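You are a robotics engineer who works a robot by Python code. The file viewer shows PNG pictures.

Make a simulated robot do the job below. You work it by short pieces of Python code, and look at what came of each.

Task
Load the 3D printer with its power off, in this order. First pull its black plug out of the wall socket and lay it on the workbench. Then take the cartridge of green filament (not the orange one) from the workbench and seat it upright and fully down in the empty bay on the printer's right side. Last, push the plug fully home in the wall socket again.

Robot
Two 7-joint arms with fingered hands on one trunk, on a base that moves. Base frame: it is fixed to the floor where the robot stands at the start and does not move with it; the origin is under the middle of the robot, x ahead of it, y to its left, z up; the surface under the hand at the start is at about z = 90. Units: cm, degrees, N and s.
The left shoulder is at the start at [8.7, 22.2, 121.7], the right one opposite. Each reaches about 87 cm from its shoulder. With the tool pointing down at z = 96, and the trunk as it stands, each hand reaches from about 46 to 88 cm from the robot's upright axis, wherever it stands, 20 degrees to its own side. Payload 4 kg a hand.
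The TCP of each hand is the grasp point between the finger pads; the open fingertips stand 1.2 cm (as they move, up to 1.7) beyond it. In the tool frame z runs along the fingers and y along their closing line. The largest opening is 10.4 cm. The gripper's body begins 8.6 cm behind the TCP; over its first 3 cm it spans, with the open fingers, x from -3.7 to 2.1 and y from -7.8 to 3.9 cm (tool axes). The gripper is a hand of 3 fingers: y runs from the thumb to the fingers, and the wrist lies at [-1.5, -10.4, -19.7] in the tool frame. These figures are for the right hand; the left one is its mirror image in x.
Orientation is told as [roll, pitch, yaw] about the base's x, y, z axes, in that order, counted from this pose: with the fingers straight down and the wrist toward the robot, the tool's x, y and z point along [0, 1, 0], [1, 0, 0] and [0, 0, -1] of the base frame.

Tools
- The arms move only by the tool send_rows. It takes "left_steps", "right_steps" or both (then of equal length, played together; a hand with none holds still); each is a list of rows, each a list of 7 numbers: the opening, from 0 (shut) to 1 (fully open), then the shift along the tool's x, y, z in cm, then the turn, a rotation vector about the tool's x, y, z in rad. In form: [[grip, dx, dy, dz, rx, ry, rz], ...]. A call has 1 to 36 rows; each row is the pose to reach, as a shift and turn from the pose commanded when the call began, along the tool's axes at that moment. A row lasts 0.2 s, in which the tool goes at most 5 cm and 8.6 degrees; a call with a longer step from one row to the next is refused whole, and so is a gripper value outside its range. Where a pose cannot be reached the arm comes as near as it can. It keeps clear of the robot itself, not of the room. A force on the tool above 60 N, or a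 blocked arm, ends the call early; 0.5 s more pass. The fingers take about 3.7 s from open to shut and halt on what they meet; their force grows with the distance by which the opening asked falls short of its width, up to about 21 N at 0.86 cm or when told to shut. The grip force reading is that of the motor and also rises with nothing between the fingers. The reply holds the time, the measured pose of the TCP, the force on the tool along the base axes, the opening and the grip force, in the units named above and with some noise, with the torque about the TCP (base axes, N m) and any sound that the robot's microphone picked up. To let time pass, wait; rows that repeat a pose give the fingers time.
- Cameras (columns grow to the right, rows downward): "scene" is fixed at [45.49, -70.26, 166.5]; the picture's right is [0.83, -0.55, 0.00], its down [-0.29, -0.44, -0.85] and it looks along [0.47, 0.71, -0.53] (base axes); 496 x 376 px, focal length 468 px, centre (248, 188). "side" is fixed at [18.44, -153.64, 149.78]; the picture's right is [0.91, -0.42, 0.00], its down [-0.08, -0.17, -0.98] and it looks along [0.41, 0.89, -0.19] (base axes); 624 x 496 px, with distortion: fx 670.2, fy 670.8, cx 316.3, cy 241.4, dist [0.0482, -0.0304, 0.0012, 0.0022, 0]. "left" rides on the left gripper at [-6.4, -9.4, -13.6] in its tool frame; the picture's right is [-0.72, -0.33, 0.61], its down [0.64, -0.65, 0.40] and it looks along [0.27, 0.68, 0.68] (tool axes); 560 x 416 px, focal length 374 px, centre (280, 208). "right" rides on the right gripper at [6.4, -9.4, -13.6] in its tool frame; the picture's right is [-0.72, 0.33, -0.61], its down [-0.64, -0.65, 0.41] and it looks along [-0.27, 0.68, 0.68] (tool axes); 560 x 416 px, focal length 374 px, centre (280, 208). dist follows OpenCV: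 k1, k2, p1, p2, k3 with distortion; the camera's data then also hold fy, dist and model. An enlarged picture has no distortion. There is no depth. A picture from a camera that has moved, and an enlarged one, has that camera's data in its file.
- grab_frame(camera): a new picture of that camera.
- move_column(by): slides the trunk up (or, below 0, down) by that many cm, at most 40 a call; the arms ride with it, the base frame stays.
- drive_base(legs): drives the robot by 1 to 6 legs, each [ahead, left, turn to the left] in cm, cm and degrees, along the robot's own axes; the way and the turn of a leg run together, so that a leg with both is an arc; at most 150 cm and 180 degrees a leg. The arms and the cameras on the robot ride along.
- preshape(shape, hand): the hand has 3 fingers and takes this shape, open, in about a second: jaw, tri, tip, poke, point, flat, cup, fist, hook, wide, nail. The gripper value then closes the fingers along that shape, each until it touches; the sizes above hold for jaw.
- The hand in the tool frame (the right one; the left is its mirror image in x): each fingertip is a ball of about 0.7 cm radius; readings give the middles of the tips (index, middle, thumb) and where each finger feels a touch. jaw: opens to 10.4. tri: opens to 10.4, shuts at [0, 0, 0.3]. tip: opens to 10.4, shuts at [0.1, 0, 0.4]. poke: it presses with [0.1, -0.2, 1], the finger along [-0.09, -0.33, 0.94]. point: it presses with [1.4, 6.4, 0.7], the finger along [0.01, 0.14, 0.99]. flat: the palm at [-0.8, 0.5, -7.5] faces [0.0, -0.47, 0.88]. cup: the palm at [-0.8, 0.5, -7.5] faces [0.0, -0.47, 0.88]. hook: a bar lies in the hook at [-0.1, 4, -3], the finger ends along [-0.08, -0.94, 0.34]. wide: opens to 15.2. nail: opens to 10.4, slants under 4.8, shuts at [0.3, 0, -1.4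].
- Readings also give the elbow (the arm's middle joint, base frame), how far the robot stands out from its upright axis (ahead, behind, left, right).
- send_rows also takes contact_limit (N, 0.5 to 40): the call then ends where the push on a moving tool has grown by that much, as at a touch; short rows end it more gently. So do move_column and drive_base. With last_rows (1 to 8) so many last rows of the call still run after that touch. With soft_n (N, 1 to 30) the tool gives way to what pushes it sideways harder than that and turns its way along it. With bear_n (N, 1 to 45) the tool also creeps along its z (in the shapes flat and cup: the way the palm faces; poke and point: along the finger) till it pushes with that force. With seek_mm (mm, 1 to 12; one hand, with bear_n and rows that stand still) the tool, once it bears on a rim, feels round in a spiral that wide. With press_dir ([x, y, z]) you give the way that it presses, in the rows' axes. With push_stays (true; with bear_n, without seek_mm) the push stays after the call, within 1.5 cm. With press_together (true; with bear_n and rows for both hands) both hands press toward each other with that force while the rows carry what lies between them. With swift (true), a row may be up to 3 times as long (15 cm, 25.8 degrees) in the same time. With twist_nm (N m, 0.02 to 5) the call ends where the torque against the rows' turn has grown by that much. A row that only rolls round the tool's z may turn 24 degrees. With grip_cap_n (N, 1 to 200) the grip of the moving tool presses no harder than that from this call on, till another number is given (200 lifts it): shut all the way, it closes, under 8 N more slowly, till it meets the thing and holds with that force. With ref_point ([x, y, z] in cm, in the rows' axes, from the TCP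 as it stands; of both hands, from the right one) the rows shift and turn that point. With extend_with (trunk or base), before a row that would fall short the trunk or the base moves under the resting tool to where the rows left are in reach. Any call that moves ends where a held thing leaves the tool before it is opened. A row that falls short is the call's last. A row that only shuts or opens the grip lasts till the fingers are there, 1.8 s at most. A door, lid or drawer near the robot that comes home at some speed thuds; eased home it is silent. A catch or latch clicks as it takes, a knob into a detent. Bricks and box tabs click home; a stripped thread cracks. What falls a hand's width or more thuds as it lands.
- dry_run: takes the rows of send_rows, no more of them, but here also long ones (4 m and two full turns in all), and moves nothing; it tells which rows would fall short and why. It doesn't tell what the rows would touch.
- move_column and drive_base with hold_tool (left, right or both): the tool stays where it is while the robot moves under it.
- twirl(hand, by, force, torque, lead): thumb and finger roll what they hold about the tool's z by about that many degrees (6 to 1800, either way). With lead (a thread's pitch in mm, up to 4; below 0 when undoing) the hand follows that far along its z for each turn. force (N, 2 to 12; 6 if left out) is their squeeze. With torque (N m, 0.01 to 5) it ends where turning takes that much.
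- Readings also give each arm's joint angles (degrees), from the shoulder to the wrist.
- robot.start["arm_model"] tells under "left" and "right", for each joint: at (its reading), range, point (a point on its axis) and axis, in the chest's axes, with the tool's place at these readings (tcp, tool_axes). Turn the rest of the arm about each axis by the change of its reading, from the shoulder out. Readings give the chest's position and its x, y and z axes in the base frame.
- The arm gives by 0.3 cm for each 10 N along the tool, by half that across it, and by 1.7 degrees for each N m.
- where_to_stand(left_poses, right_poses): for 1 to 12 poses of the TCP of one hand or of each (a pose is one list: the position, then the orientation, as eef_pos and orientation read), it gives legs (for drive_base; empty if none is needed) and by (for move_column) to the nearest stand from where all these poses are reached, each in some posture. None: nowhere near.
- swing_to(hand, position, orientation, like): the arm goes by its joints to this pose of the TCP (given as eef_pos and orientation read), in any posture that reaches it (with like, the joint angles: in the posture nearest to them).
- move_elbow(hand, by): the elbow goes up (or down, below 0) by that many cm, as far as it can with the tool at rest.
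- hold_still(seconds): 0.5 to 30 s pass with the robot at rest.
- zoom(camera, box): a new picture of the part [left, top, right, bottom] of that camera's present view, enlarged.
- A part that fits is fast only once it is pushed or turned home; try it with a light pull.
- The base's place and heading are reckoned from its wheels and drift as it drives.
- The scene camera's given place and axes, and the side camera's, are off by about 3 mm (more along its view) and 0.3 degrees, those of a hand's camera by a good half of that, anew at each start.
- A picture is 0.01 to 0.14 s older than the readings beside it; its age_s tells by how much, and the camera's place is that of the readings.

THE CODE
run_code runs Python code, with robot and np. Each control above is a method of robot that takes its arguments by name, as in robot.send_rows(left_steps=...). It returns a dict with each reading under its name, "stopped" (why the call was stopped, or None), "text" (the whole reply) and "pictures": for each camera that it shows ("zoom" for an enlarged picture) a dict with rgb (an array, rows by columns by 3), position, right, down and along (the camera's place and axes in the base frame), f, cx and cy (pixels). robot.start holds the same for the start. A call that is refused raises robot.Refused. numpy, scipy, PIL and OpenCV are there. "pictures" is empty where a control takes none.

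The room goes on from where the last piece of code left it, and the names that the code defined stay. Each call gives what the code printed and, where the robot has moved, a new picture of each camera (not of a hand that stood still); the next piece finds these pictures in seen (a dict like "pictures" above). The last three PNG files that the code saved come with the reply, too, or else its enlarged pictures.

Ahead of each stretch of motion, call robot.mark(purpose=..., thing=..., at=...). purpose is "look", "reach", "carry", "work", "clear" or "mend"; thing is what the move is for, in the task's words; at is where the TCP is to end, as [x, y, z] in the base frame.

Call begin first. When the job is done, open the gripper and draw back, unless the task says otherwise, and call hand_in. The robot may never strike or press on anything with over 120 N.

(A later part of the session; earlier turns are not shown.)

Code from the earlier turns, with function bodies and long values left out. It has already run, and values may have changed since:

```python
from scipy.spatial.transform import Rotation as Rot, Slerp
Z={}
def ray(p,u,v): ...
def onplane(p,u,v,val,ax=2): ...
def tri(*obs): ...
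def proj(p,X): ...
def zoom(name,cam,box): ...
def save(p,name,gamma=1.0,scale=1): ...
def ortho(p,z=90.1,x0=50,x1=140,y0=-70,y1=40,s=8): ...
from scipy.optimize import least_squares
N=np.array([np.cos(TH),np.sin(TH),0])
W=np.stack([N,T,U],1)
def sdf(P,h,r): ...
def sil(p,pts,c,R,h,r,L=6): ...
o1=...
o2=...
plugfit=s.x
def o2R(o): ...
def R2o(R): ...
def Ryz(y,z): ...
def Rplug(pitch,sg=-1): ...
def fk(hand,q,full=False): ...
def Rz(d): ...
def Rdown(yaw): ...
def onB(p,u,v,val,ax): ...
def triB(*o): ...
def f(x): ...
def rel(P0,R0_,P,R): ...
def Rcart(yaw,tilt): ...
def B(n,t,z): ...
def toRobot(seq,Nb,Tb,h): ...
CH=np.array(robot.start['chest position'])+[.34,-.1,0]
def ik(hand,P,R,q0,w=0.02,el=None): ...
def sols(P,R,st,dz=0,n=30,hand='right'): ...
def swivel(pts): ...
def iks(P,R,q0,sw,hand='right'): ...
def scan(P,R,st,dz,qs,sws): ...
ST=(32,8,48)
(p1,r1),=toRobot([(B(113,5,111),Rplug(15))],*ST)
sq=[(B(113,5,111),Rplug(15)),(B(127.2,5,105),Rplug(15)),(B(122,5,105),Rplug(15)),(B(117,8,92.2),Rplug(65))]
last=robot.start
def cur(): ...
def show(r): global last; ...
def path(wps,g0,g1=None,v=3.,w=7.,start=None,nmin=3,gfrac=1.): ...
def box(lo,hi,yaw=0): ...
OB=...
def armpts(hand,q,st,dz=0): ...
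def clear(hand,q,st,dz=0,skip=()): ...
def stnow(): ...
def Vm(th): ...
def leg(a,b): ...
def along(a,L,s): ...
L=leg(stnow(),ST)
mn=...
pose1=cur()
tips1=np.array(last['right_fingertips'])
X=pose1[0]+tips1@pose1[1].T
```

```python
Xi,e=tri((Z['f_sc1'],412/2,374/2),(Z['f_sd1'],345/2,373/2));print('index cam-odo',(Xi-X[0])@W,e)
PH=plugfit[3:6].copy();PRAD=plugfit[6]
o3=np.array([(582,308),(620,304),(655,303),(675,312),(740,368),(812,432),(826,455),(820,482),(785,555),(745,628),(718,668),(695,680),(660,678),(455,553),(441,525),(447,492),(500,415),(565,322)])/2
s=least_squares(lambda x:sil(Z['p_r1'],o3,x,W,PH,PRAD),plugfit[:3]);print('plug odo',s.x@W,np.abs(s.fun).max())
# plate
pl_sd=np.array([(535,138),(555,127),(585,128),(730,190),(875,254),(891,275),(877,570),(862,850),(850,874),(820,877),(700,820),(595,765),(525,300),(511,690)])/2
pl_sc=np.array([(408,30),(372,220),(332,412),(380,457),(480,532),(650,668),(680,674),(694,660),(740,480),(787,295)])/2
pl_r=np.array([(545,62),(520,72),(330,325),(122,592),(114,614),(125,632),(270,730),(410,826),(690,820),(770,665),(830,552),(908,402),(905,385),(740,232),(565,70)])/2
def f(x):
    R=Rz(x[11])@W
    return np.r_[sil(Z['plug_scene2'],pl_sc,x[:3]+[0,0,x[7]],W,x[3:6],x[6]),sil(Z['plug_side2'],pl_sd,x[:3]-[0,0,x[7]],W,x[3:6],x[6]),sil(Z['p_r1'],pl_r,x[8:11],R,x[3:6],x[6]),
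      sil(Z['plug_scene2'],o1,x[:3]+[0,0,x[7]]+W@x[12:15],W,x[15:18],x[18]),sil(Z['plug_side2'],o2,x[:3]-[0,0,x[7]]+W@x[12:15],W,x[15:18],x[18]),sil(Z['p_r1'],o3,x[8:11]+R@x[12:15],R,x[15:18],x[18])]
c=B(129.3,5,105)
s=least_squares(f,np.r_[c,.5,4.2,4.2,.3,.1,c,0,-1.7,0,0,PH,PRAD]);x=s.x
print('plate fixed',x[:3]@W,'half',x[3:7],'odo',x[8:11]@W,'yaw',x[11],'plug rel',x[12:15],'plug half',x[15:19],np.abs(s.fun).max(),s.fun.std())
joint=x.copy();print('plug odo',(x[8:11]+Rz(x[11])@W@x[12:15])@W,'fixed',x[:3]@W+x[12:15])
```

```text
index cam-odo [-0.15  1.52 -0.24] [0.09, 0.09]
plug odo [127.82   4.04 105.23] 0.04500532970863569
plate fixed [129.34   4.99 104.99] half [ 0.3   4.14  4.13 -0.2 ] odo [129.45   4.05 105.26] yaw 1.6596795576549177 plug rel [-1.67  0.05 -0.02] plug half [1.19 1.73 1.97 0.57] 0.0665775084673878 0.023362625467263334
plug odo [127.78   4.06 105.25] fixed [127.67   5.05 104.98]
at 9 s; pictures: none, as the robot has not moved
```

```python
def predict(wps,q=None,st=None,dz=None,skip=(),verbose=True):
    q=np.array(last['right_joint angles'] if q is None else q,float);st=stnow() if st is None else st
    dz=last['chest position'][2]-120.85 if dz is None else dz
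    p0,r0=fk('right',q)
    for P,R in wps:
        (p,r),=toRobot([(P,R)],*st);p=p-np.array(robot.start['chest position'])-[0,0,dz-.5]
        sl=Slerp([0,1],Rot.from_matrix([r0,r]));n=int(max(np.linalg.norm(p-p0)/3,np.degrees(Rot.from_matrix(r0.T@r).magnitude())/7))+1;cl=[];em=0
        for u in np.linspace(0,1,n+1)[1:]:
            q,e=ik('right',p0+(p-p0)*u,sl(u).as_matrix(),q,w=.3);cl+=clear('right',q,st,dz,skip)[:1];em=max(em,e)
        if verbose: print(P@W,q.round(),'err',round(em,2),'sw',round(swivel(fk('right',q,True)[2])),min(cl))
        p0,r0=p,r
    return q
PLUG=B(127.8,4.0,105.23);RG=Rplug(15);PG=PLUG-RG@[-.15,0,.42]
wps=[(PG-RG[:,2]*6,RG),(PG-RG[:,2]*2.2,RG)]
q=predict(wps+[(PG,RG)])
if q[4]>-160:
    robot.mark(purpose='reach',thing='black plug',at=[float(a) for a in PG])
    show(robot.send_rows(right_steps=path(wps,.72,.53,v=2.2)))
    zoom('p_r2','right',[130,180,350,400]);zoom('f_sc2','scene',[365,170,445,235]);zoom('f_sd2','side',[430,252,505,312])
    save(Z['p_r2'],'a.png',.5,2);save(Z['f_sc2'],'b.png',.6,2);save(Z['f_sd2'],'c.png',.6,2)
```

```text
[121.64   4.   107.04] [  84.   82. -113.   85. -148.   88.   25.] err 0.0 sw 54 (6.7, 'wall', 'thumb')
[125.31   4.   106.05] [  81.   77. -113.   73. -146.   82.   22.] err 0.0 sw 52 (3.0, 'wall', 'thumb')
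[127.43   4.   105.48] [  79.   74. -112.   65. -145.   77.   21.] err 0.0 sw 50 (0.9, 'wall', 'thumb')
stopped None t 11.4 | TCP base [124.48 -15.11 106.3 ] bench [125.33   3.89 106.3 ] ori [75.1, 0.3, -98.8]
 F bench [ 0.32 -0.76 -0.3 ] M [0.06 0.02 0.  ] width 5.46 grip 0.0 tips [[0.64, 3.41, 0.31], [-1.12, 3.45, 0.38], [-0.02, -3.53, 0.32]]
 q [80.4, 77.7, -111.5, 74.2, -147.0, 82.5, 23.0] elbow [ 85.87  -5.28 126.43] base [32.55, 2.92, 38.6] chest [33.34, 2.88, 120.82]
  right joints allow a turn about the tool's z of : [150.0, -50.0]
at 11 s; pictures: scene, right, side, a.png, b.png, c.png
```

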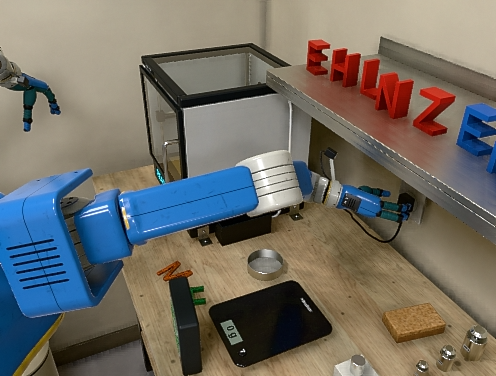

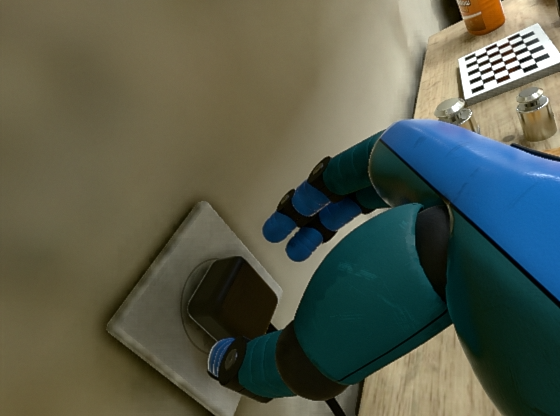

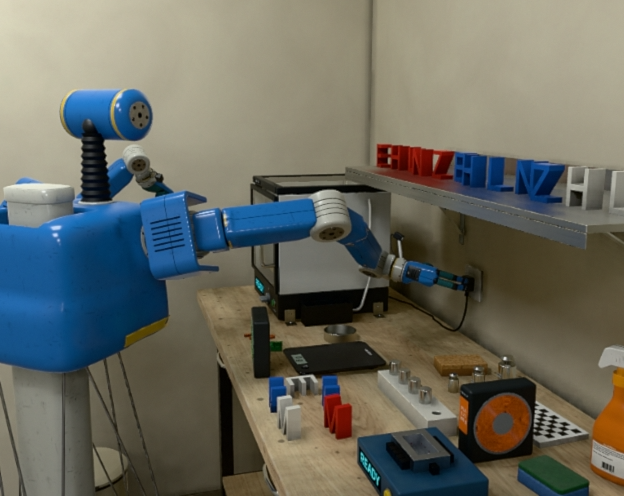

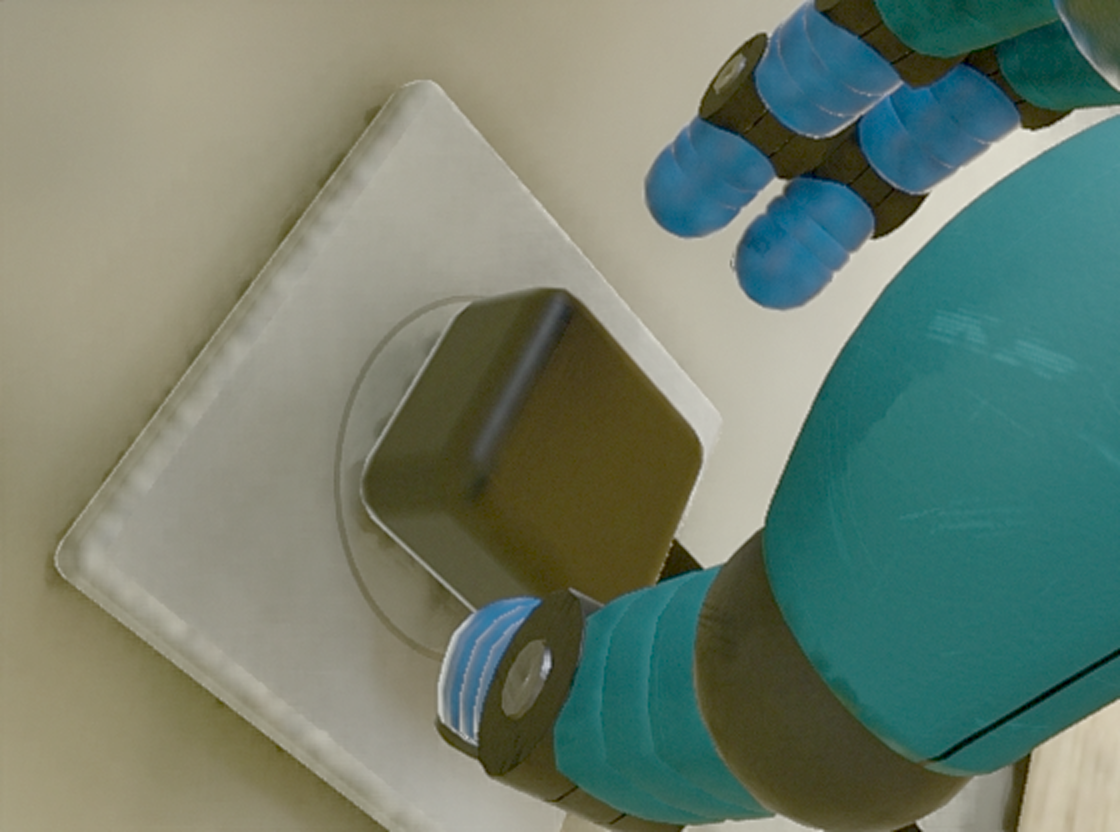

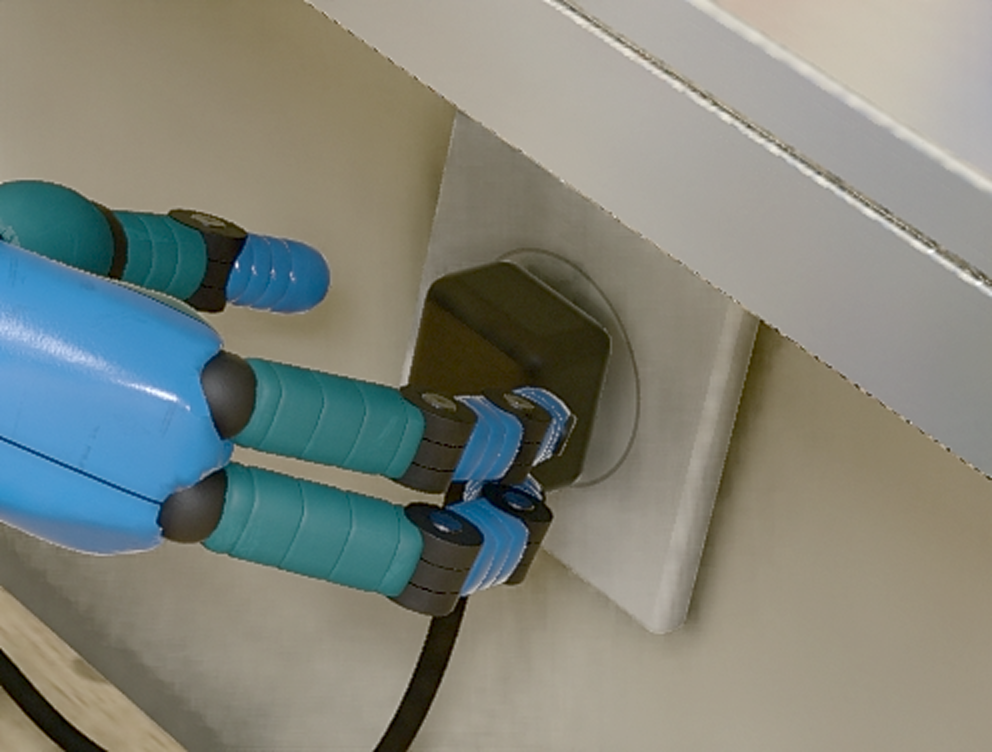

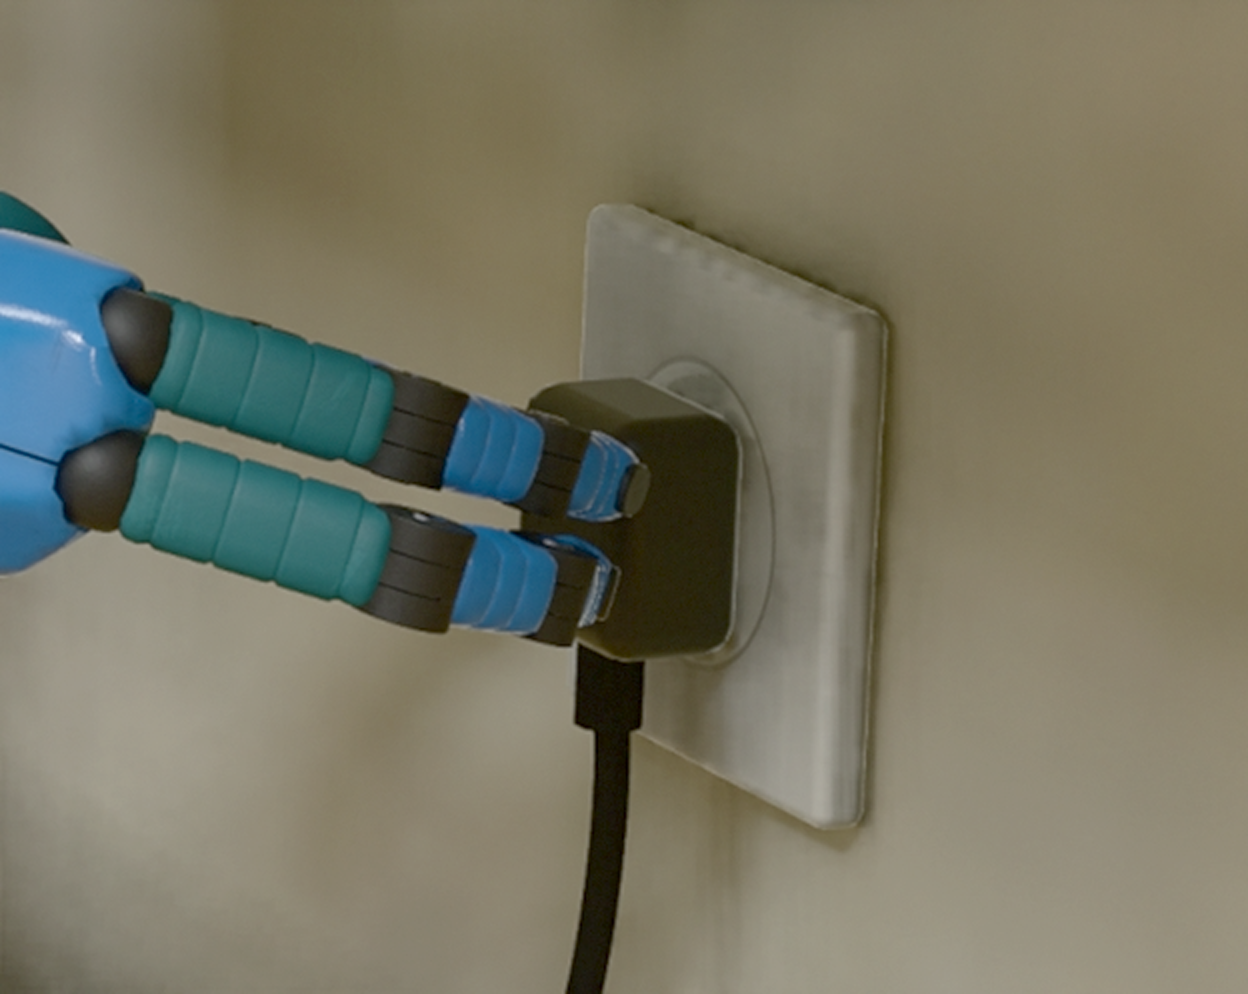

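```python
pose2=cur();X=pose2[0]+np.array(last['right_fingertips'])@pose2[1].T
print(2*proj(Z['p_r2'],X))
o4=np.array([(470,302),(510,293),(548,287),(572,293),(630,355),(692,428),(704,455),(697,490),(665,565),(450,588),(372,512),(364,485),(378,448),(420,378)])/2
s=least_squares(lambda x:sil(Z['p_r2'],o4,x,W,PH,PRAD),PLUG);print('plug odo',s.x@W,np.abs(s.fun).max())
s=least_squares(lambda x:np.r_[sil(Z['p_r2'],o4,x,W,PH,PRAD),sil(Z['p_r1'],o3,x,W,PH,PRAD)],PLUG);print('plug odo 2 views',s.x@W,np.abs(s.fun).max())
def perp(p,uv,Xp):
    o,d=ray(p,uv[0]/2,uv[1]/2);v=Xp-o;return v-d*(v@d)
for i,uv in enumerate([(692,190),(783,261)]): print('handcam tip resid',perp(Z['p_r2'],uv,X[i])@W)
s=least_squares(lambda d:np.r_[perp(Z['f_sc2'],(291,274),X[2]+d+[0,0,.14]),perp(Z['f_sc2'],(530,425),X[0]+d+[0,0,.14]),perp(Z['f_sd2'],(598,477),X[0]+d-[0,0,.14]),perp(Z['f_sd2'],(566,583),X[1]+d-[0,0,.14])],np.zeros(3));print('cam-odo',s.x@W,s.fun,(plugfit[:3]-s.x)@W)
```

```text
[[683.71 169.98]
 [770.8  247.35]
 [508.75 653.22]]
plug odo [127.91   4.05 105.14] 0.03932249430947943
plug odo 2 views [127.94   4.01 105.15] 0.059998073833693155
handcam tip resid [ 0.04 -0.15  0.25]
handcam tip resid [ 0.11 -0.09  0.22]
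cam-odo [-0.54  1.39 -0.21] [-0.   -0.02 -0.02  0.05 -0.    0.06 -0.06  0.04  0.    0.01 -0.02 -0.04] [128.2    3.65 105.18]
at 11 s; pictures: none, as the robot has not moved
```

```python
PLUG=B(128.02,3.9,105.27);PG=PLUG-RG@[-.15,0,.38]
cmd=(wps[-1][0],RG)
robot.mark(purpose='reach',thing='black plug',at=[float(a) for a in PG])
show(robot.send_rows(right_steps=path([(PG,RG)],.53,.44,v=1.,start=cur()),contact_limit=5))
if last['stopped'] is None:
    show(robot.send_rows(right_steps=[[0,0,0,0,0,0,0]]*2))
zoom('p_r3','right',[130,180,350,400]);zoom('f_sc3','scene',[365,170,445,235]);zoom('f_sd3','side',[430,252,505,312])
save(Z['p_r3'],'a.png',.5,2);save(Z['f_sc3'],'b.png',.6,2);save(Z['f_sd3'],'c.png',.6,2)
pose3=cur();read3=last
```

```text
stopped None t 13.2 | TCP base [126.8  -15.37 105.3 ] bench [127.67   3.99 105.3 ] ori [74.8, -0.2, -98.5]
 F bench [ 1.28 -0.41  0.8 ] M [-0.02  0.06  0.02] width 4.54 grip 0.2 tips [[0.61, 3.06, 0.44], [-1.06, 2.97, 0.41], [0.0, -3.1, 0.29]]
 q [78.2, 74.1, -111.1, 65.9, -146.2, 77.7, 21.0] elbow [ 86.24  -3.76 124.98] base [32.55, 2.92, 38.6] chest [33.35, 2.88, 120.82]
  right joints allow a turn about the tool's z of : [360.0, -50.0]
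stopped None t 15.3 | TCP base [126.83 -15.38 105.32] bench [127.7    3.98 105.32] ori [74.8, -0.3, -98.5]
 F bench [ 1.8  -0.53  0.1 ] M [-0.08 -0.06  0.  ] width 3.11 grip 20.8 tips [[0.5, 2.47, 0.39], [-1.09, 2.54, 0.37], [-0.07, -2.04, 0.26]]
 q [78.3, 74.1, -111.1, 66.1, -146.3, 77.9, 21.0] elbow [ 86.43  -3.61 125.08] base [32.55, 2.92, 38.6] chest [33.34, 2.93, 120.66]
  left_mean force : [0.11, -0.05, -0.03]
  right_mean force : [0.76, -0.63, -0.05]
  right_touch : [[0.55, 2.14, 0.43], [-1.14, 2.03, 0.4], [0.03, -1.52, 0.35]]
  right joints allow a turn about the tool's z of : [360.0, -50.0]
at 15 s; pictures: scene, right, side, a.png, b.png, c.png
```

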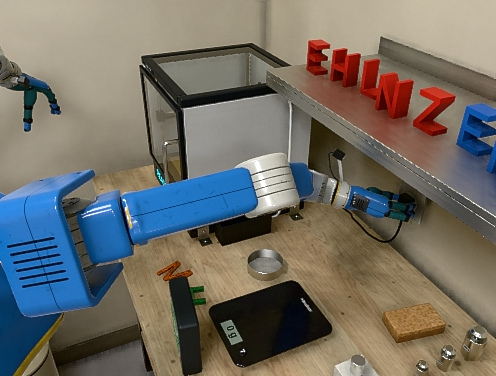

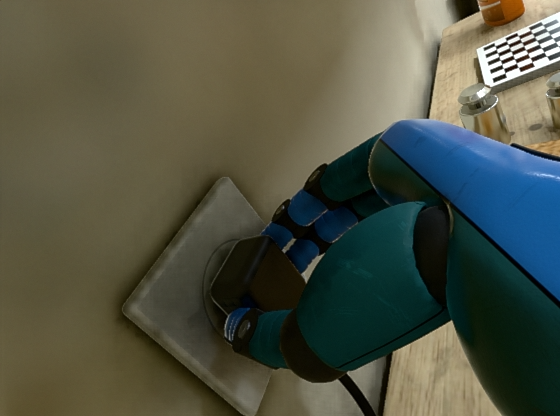

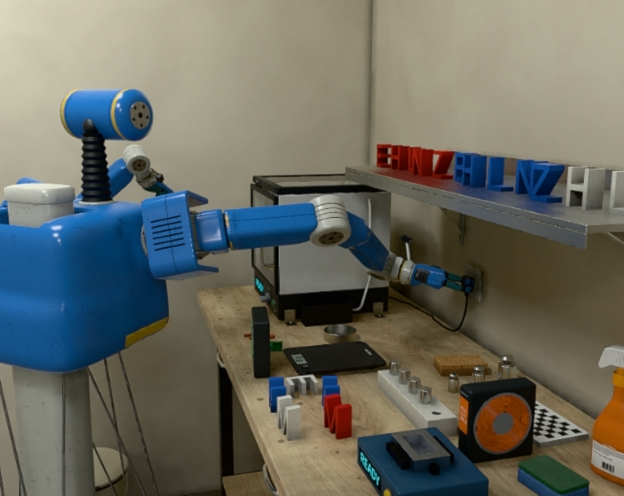

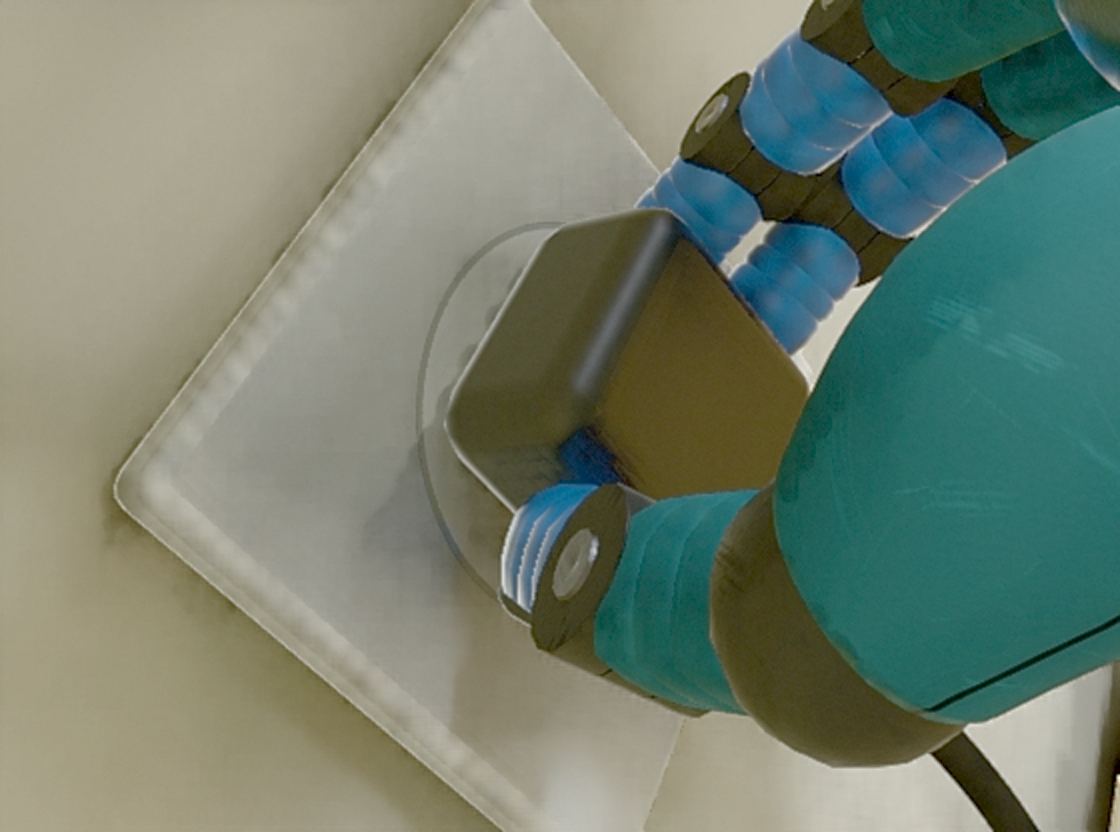

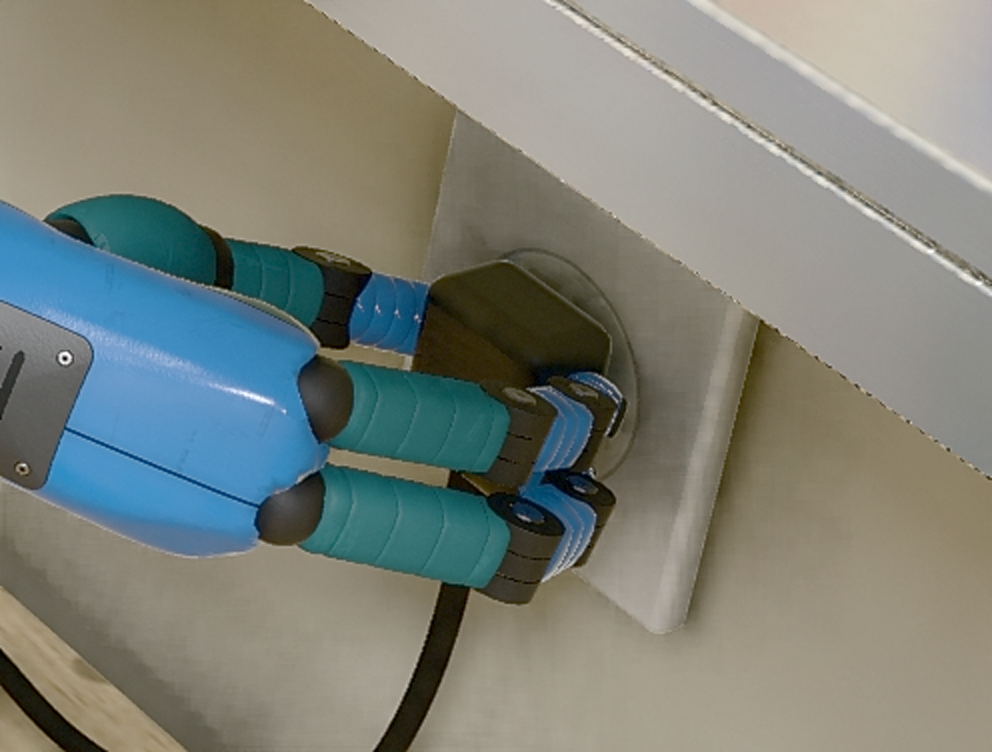

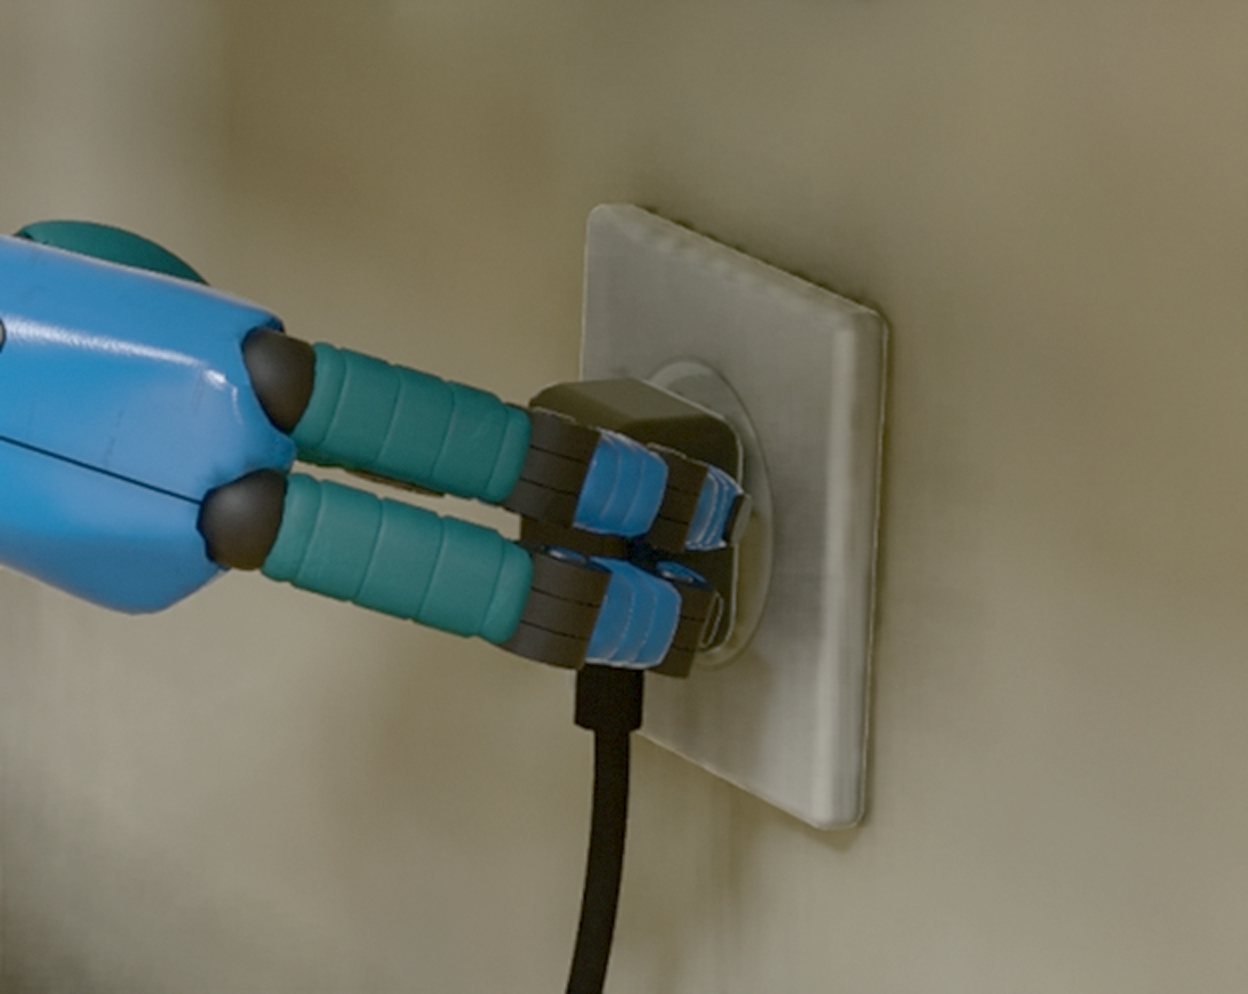

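```python
P,R=cur()
ds=[.2,.45,.75,1.05,1.4,1.8,2.2,2.7,3.2,3.8,4.3,4.7,5.0]
robot.mark(purpose='work',thing='black plug',at=[float(a) for a in P-5*N])
show(robot.send_rows(right_steps=[[0]+rel(P,R,P-d*N,R) for d in ds]))
zoom('p_r4','right',[100,180,350,400]);zoom('f_sc4','scene',[355,170,440,240]);zoom('f_sd4','side',[420,252,500,316])
save(Z['p_r4'],'a.png',.5,2);save(Z['f_sc4'],'b.png',.6,2);save(Z['f_sd4'],'c.png',.6,2)
pose4=cur();read4=last
```

```text
stopped None t 18.7 | TCP base [121.68 -14.7  105.36] bench [122.5    3.87 105.36] ori [74.9, -0.1, -98.6]
 F bench [ 0.44 -0.24 -0.9 ] M [ 0.01  0.01 -0.02] width 3.03 grip 20.3 tips [[0.5, 2.47, 0.39], [-1.22, 2.46, 0.37], [-0.01, -2.08, 0.36]]
 q [80.3, 80.1, -111.4, 81.8, -148.4, 86.7, 25.5] elbow [ 85.94  -6.66 126.66] base [32.55, 2.92, 38.6] chest [33.21, 3.09, 120.65]
  right_touch : [[0.56, 2.13, 0.43], [-1.08, 2.03, 0.42], [-0.03, -1.52, 0.29]]
  right joints allow a turn about the tool's z of : [150.0, -50.0]
  heard : pop
at 19 s; pictures: scene, right, side, a.png, b.png, c.png
```

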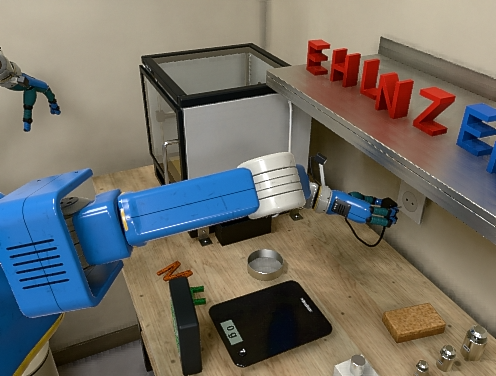

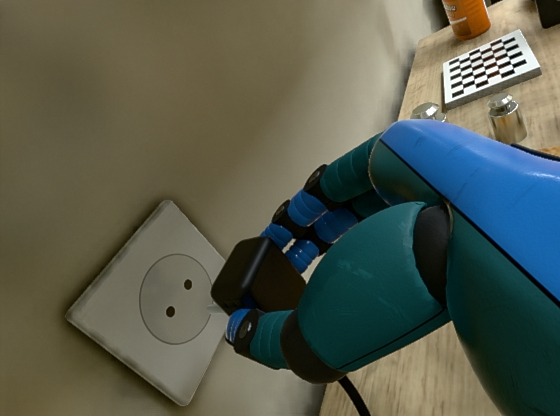

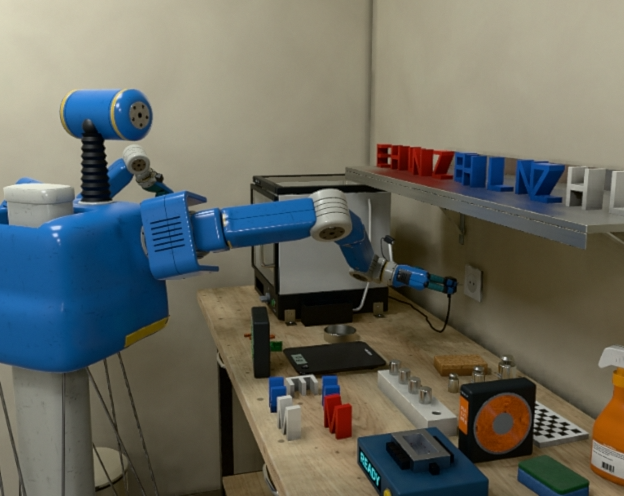

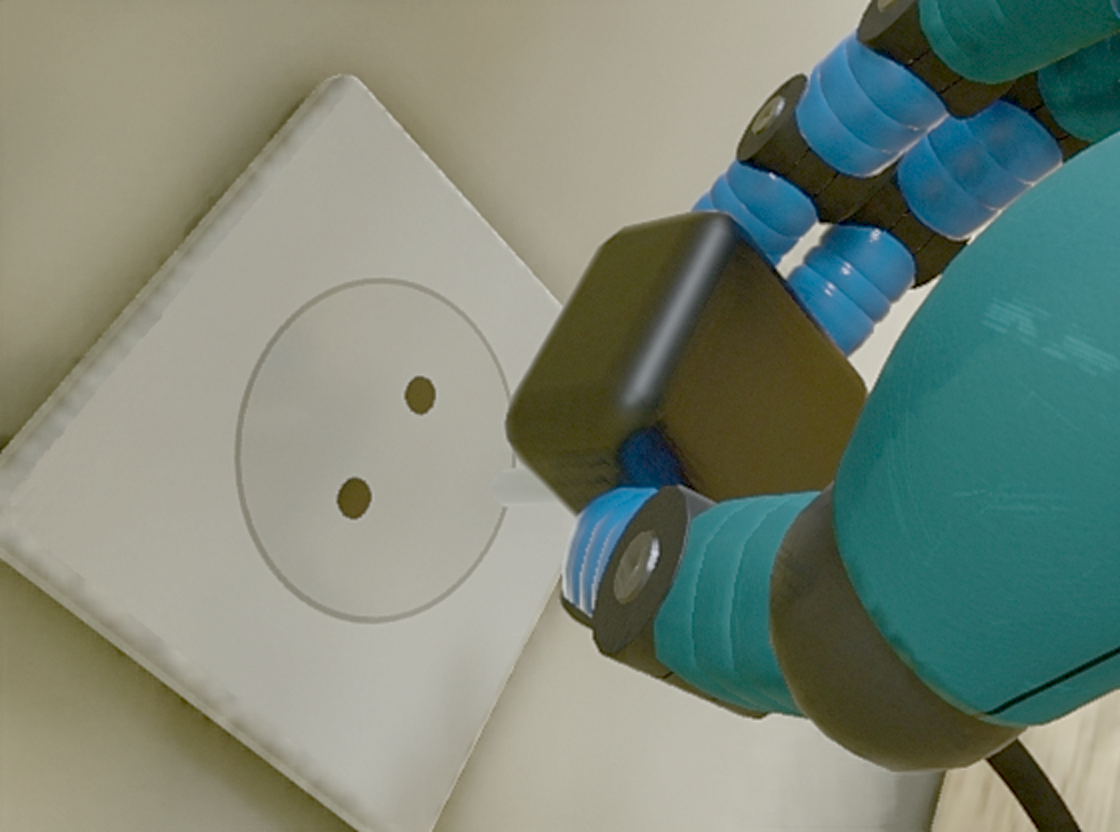

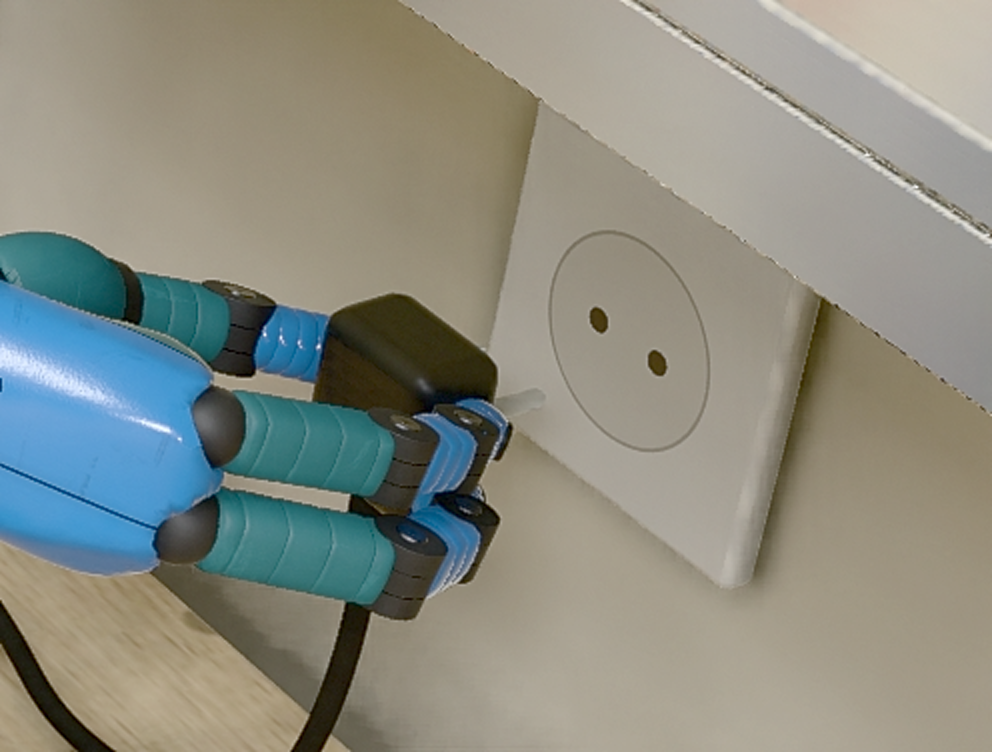

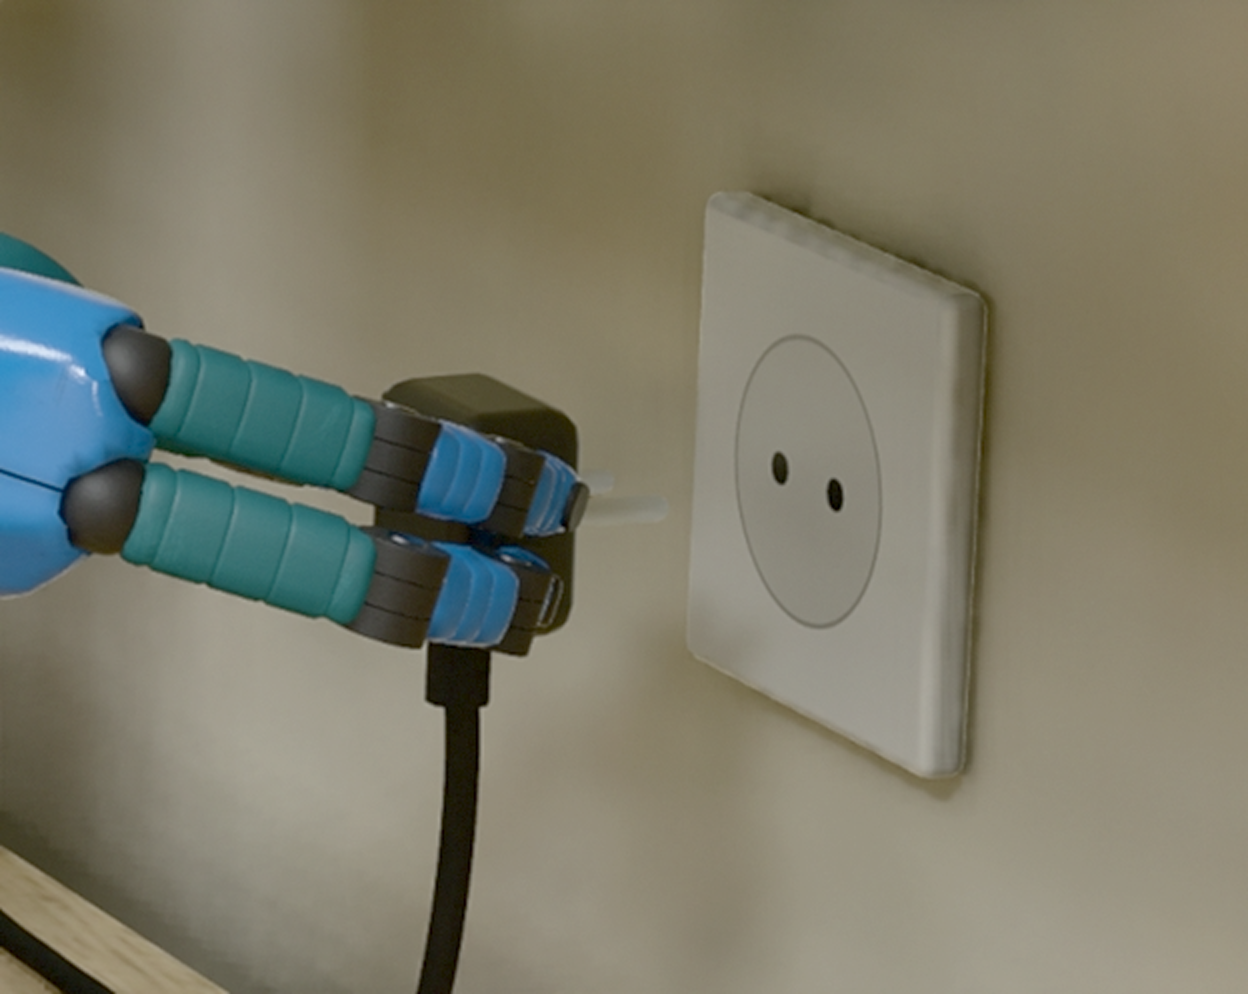

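```python
zoom('c_sc','scene',[295,165,455,285]);zoom('c_sd','side',[375,255,505,360])
save(Z['c_sc'],'a.png',.7,2);save(Z['c_sd'],'b.png',.6,2)
print('holes',triB((Z['f_sc4'],598/2,320/2),(Z['f_sd4'],780/2,468/2)),triB((Z['f_sc4'],657/2,363/2),(Z['f_sd4'],835/2,495/2)))
print('pin',triB((Z['f_sc4'],545/2,396/2),(Z['f_sd4'],669/2,508/2)))
print('relief',onB(Z['f_sd4'],458/2,703/2,5.05,1),onB(Z['f_sd3'],608/2,724/2,5.05,1))
```

```text
holes (array([129.11,   6.3 , 104.78]), [0.08, 0.08]) (array([129.12,   4.41, 104.78]), [0.09, 0.09])
pin (array([126.  ,   4.41, 104.78]), [0.1, 0.1])
relief [122.44   5.05 101.42] [127.47   5.05 101.45]
at 19 s; pictures: a.png, b.png
```

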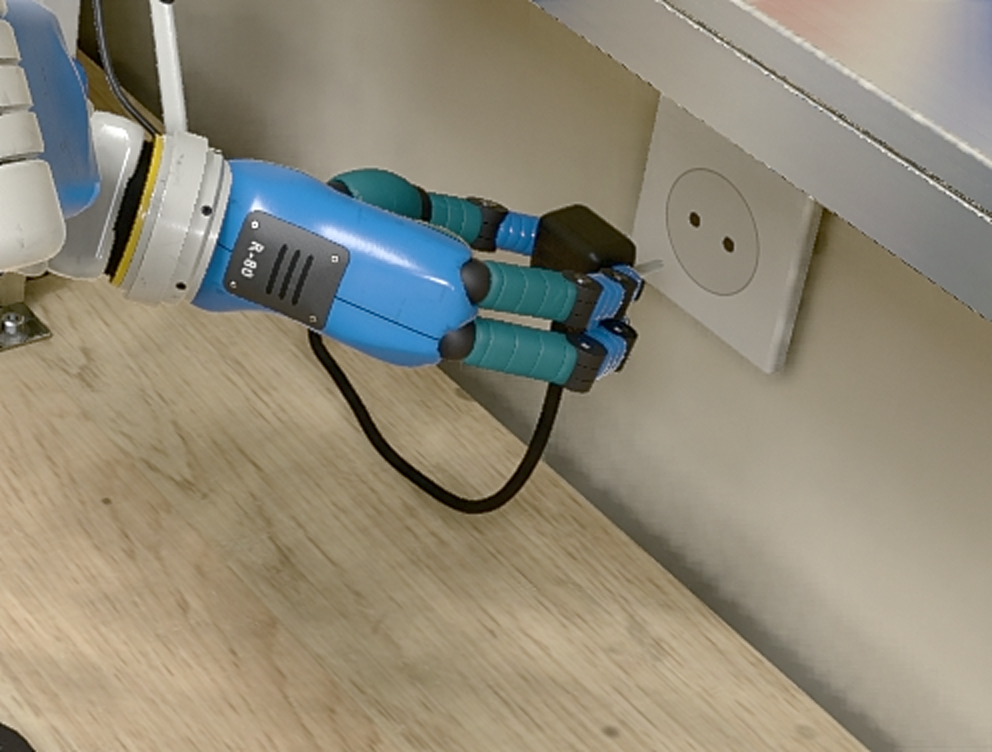

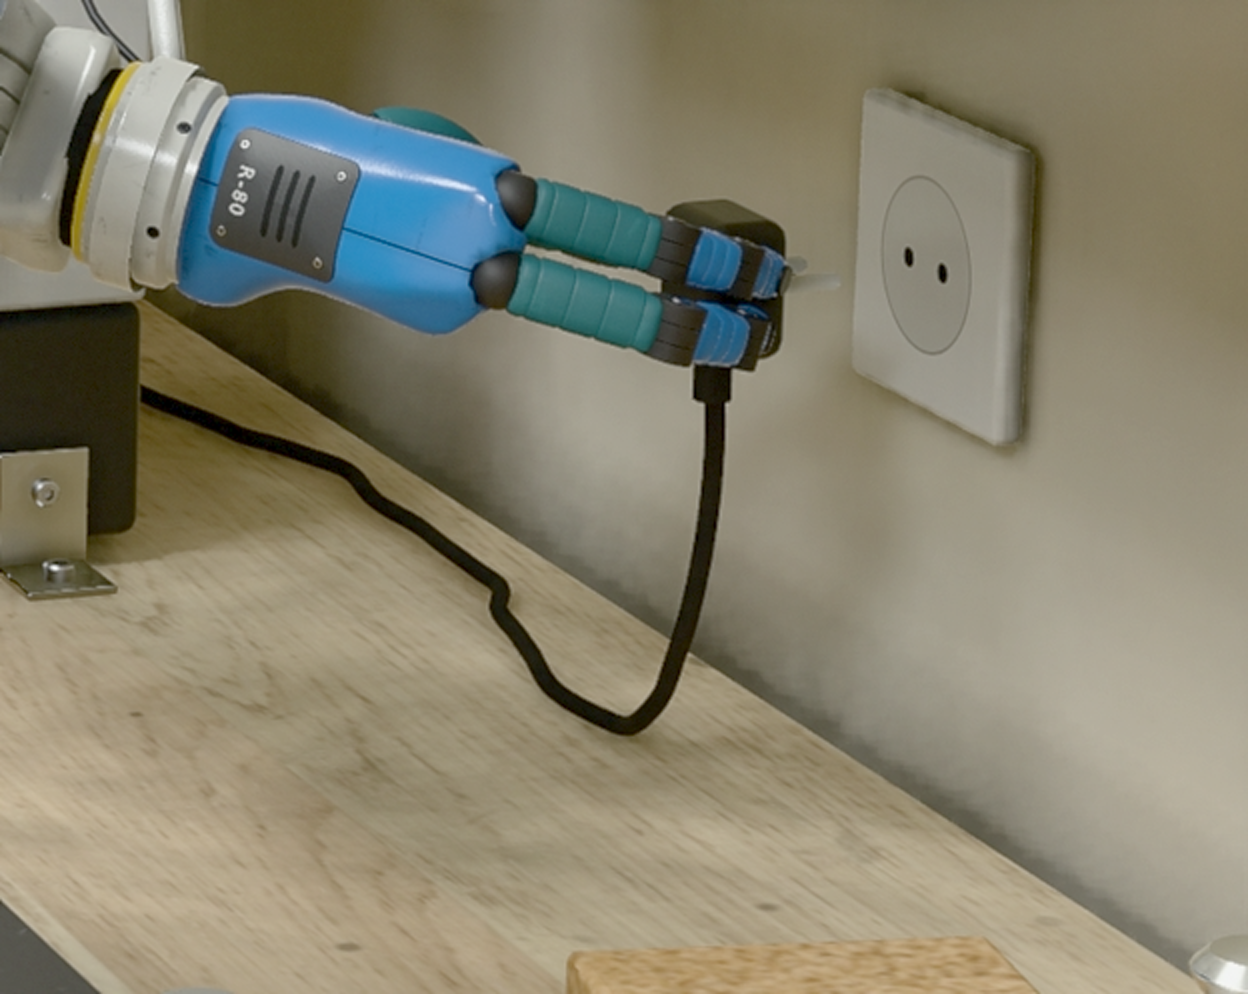

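```python
PINH=np.array([-.0,.25,.36])
RL=Rplug(64);PL=B(118.5,3,92.4)-RL@PINH
wps=[(B(120,3.5,100),Rplug(52)),(PL+[0,0,1.2],RL)]
predict(wps)
robot.mark(purpose='carry',thing='black plug',at=[float(a) for a in PL])
show(robot.send_rows(right_steps=path(wps,0,v=1.6,w=5)))
zoom('l_r','right',[100,180,400,416]);zoom('l_sc','scene',[320,215,430,300]);zoom('l_sd','side',[395,300,475,364])
save(Z['l_r'],'a.png',.5,2);save(Z['l_sc'],'b.png',.6,2);save(Z['l_sd'],'c.png',.6,2)
```

```text
[120.    3.5 100. ] [  82.   81. -107.   74. -118.   82.  -12.] err 0.0 sw 58 (4.9, 'shelf', 'fore')
[118.34   3.25  93.92] [  77.   76. -106.   66. -109.   80.  -21.] err 0.0 sw 55 (2.1, 'bench', 'thumb')
stopped None t 22.1 | TCP base [117.61 -14.85  94.51] bench [118.5    3.11  94.51] ori [26.2, -0.1, -98.8]
 F bench [ 3.18 -1.64  8.5 ] M [-0.02  0.14  0.04] width 3.1 grip 21.1 tips [[0.54, 2.53, 0.41], [-1.13, 2.52, 0.33], [0.12, -2.02, 0.3]]
 q [78.4, 76.8, -107.2, 67.2, -108.6, 79.7, -20.5] elbow [ 86.1   -5.24 125.49] base [32.56, 2.91, 38.6] chest [33.12, 2.9, 120.61]
  right_touch : [[0.63, 2.07, 0.4], [-1.09, 2.06, 0.33], [0.16, -1.44, 0.28]]
  right joints allow a turn about the tool's z of : [60.0, -80.0]
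at 22 s; pictures: scene, right, side, a.png, b.png, c.png
```

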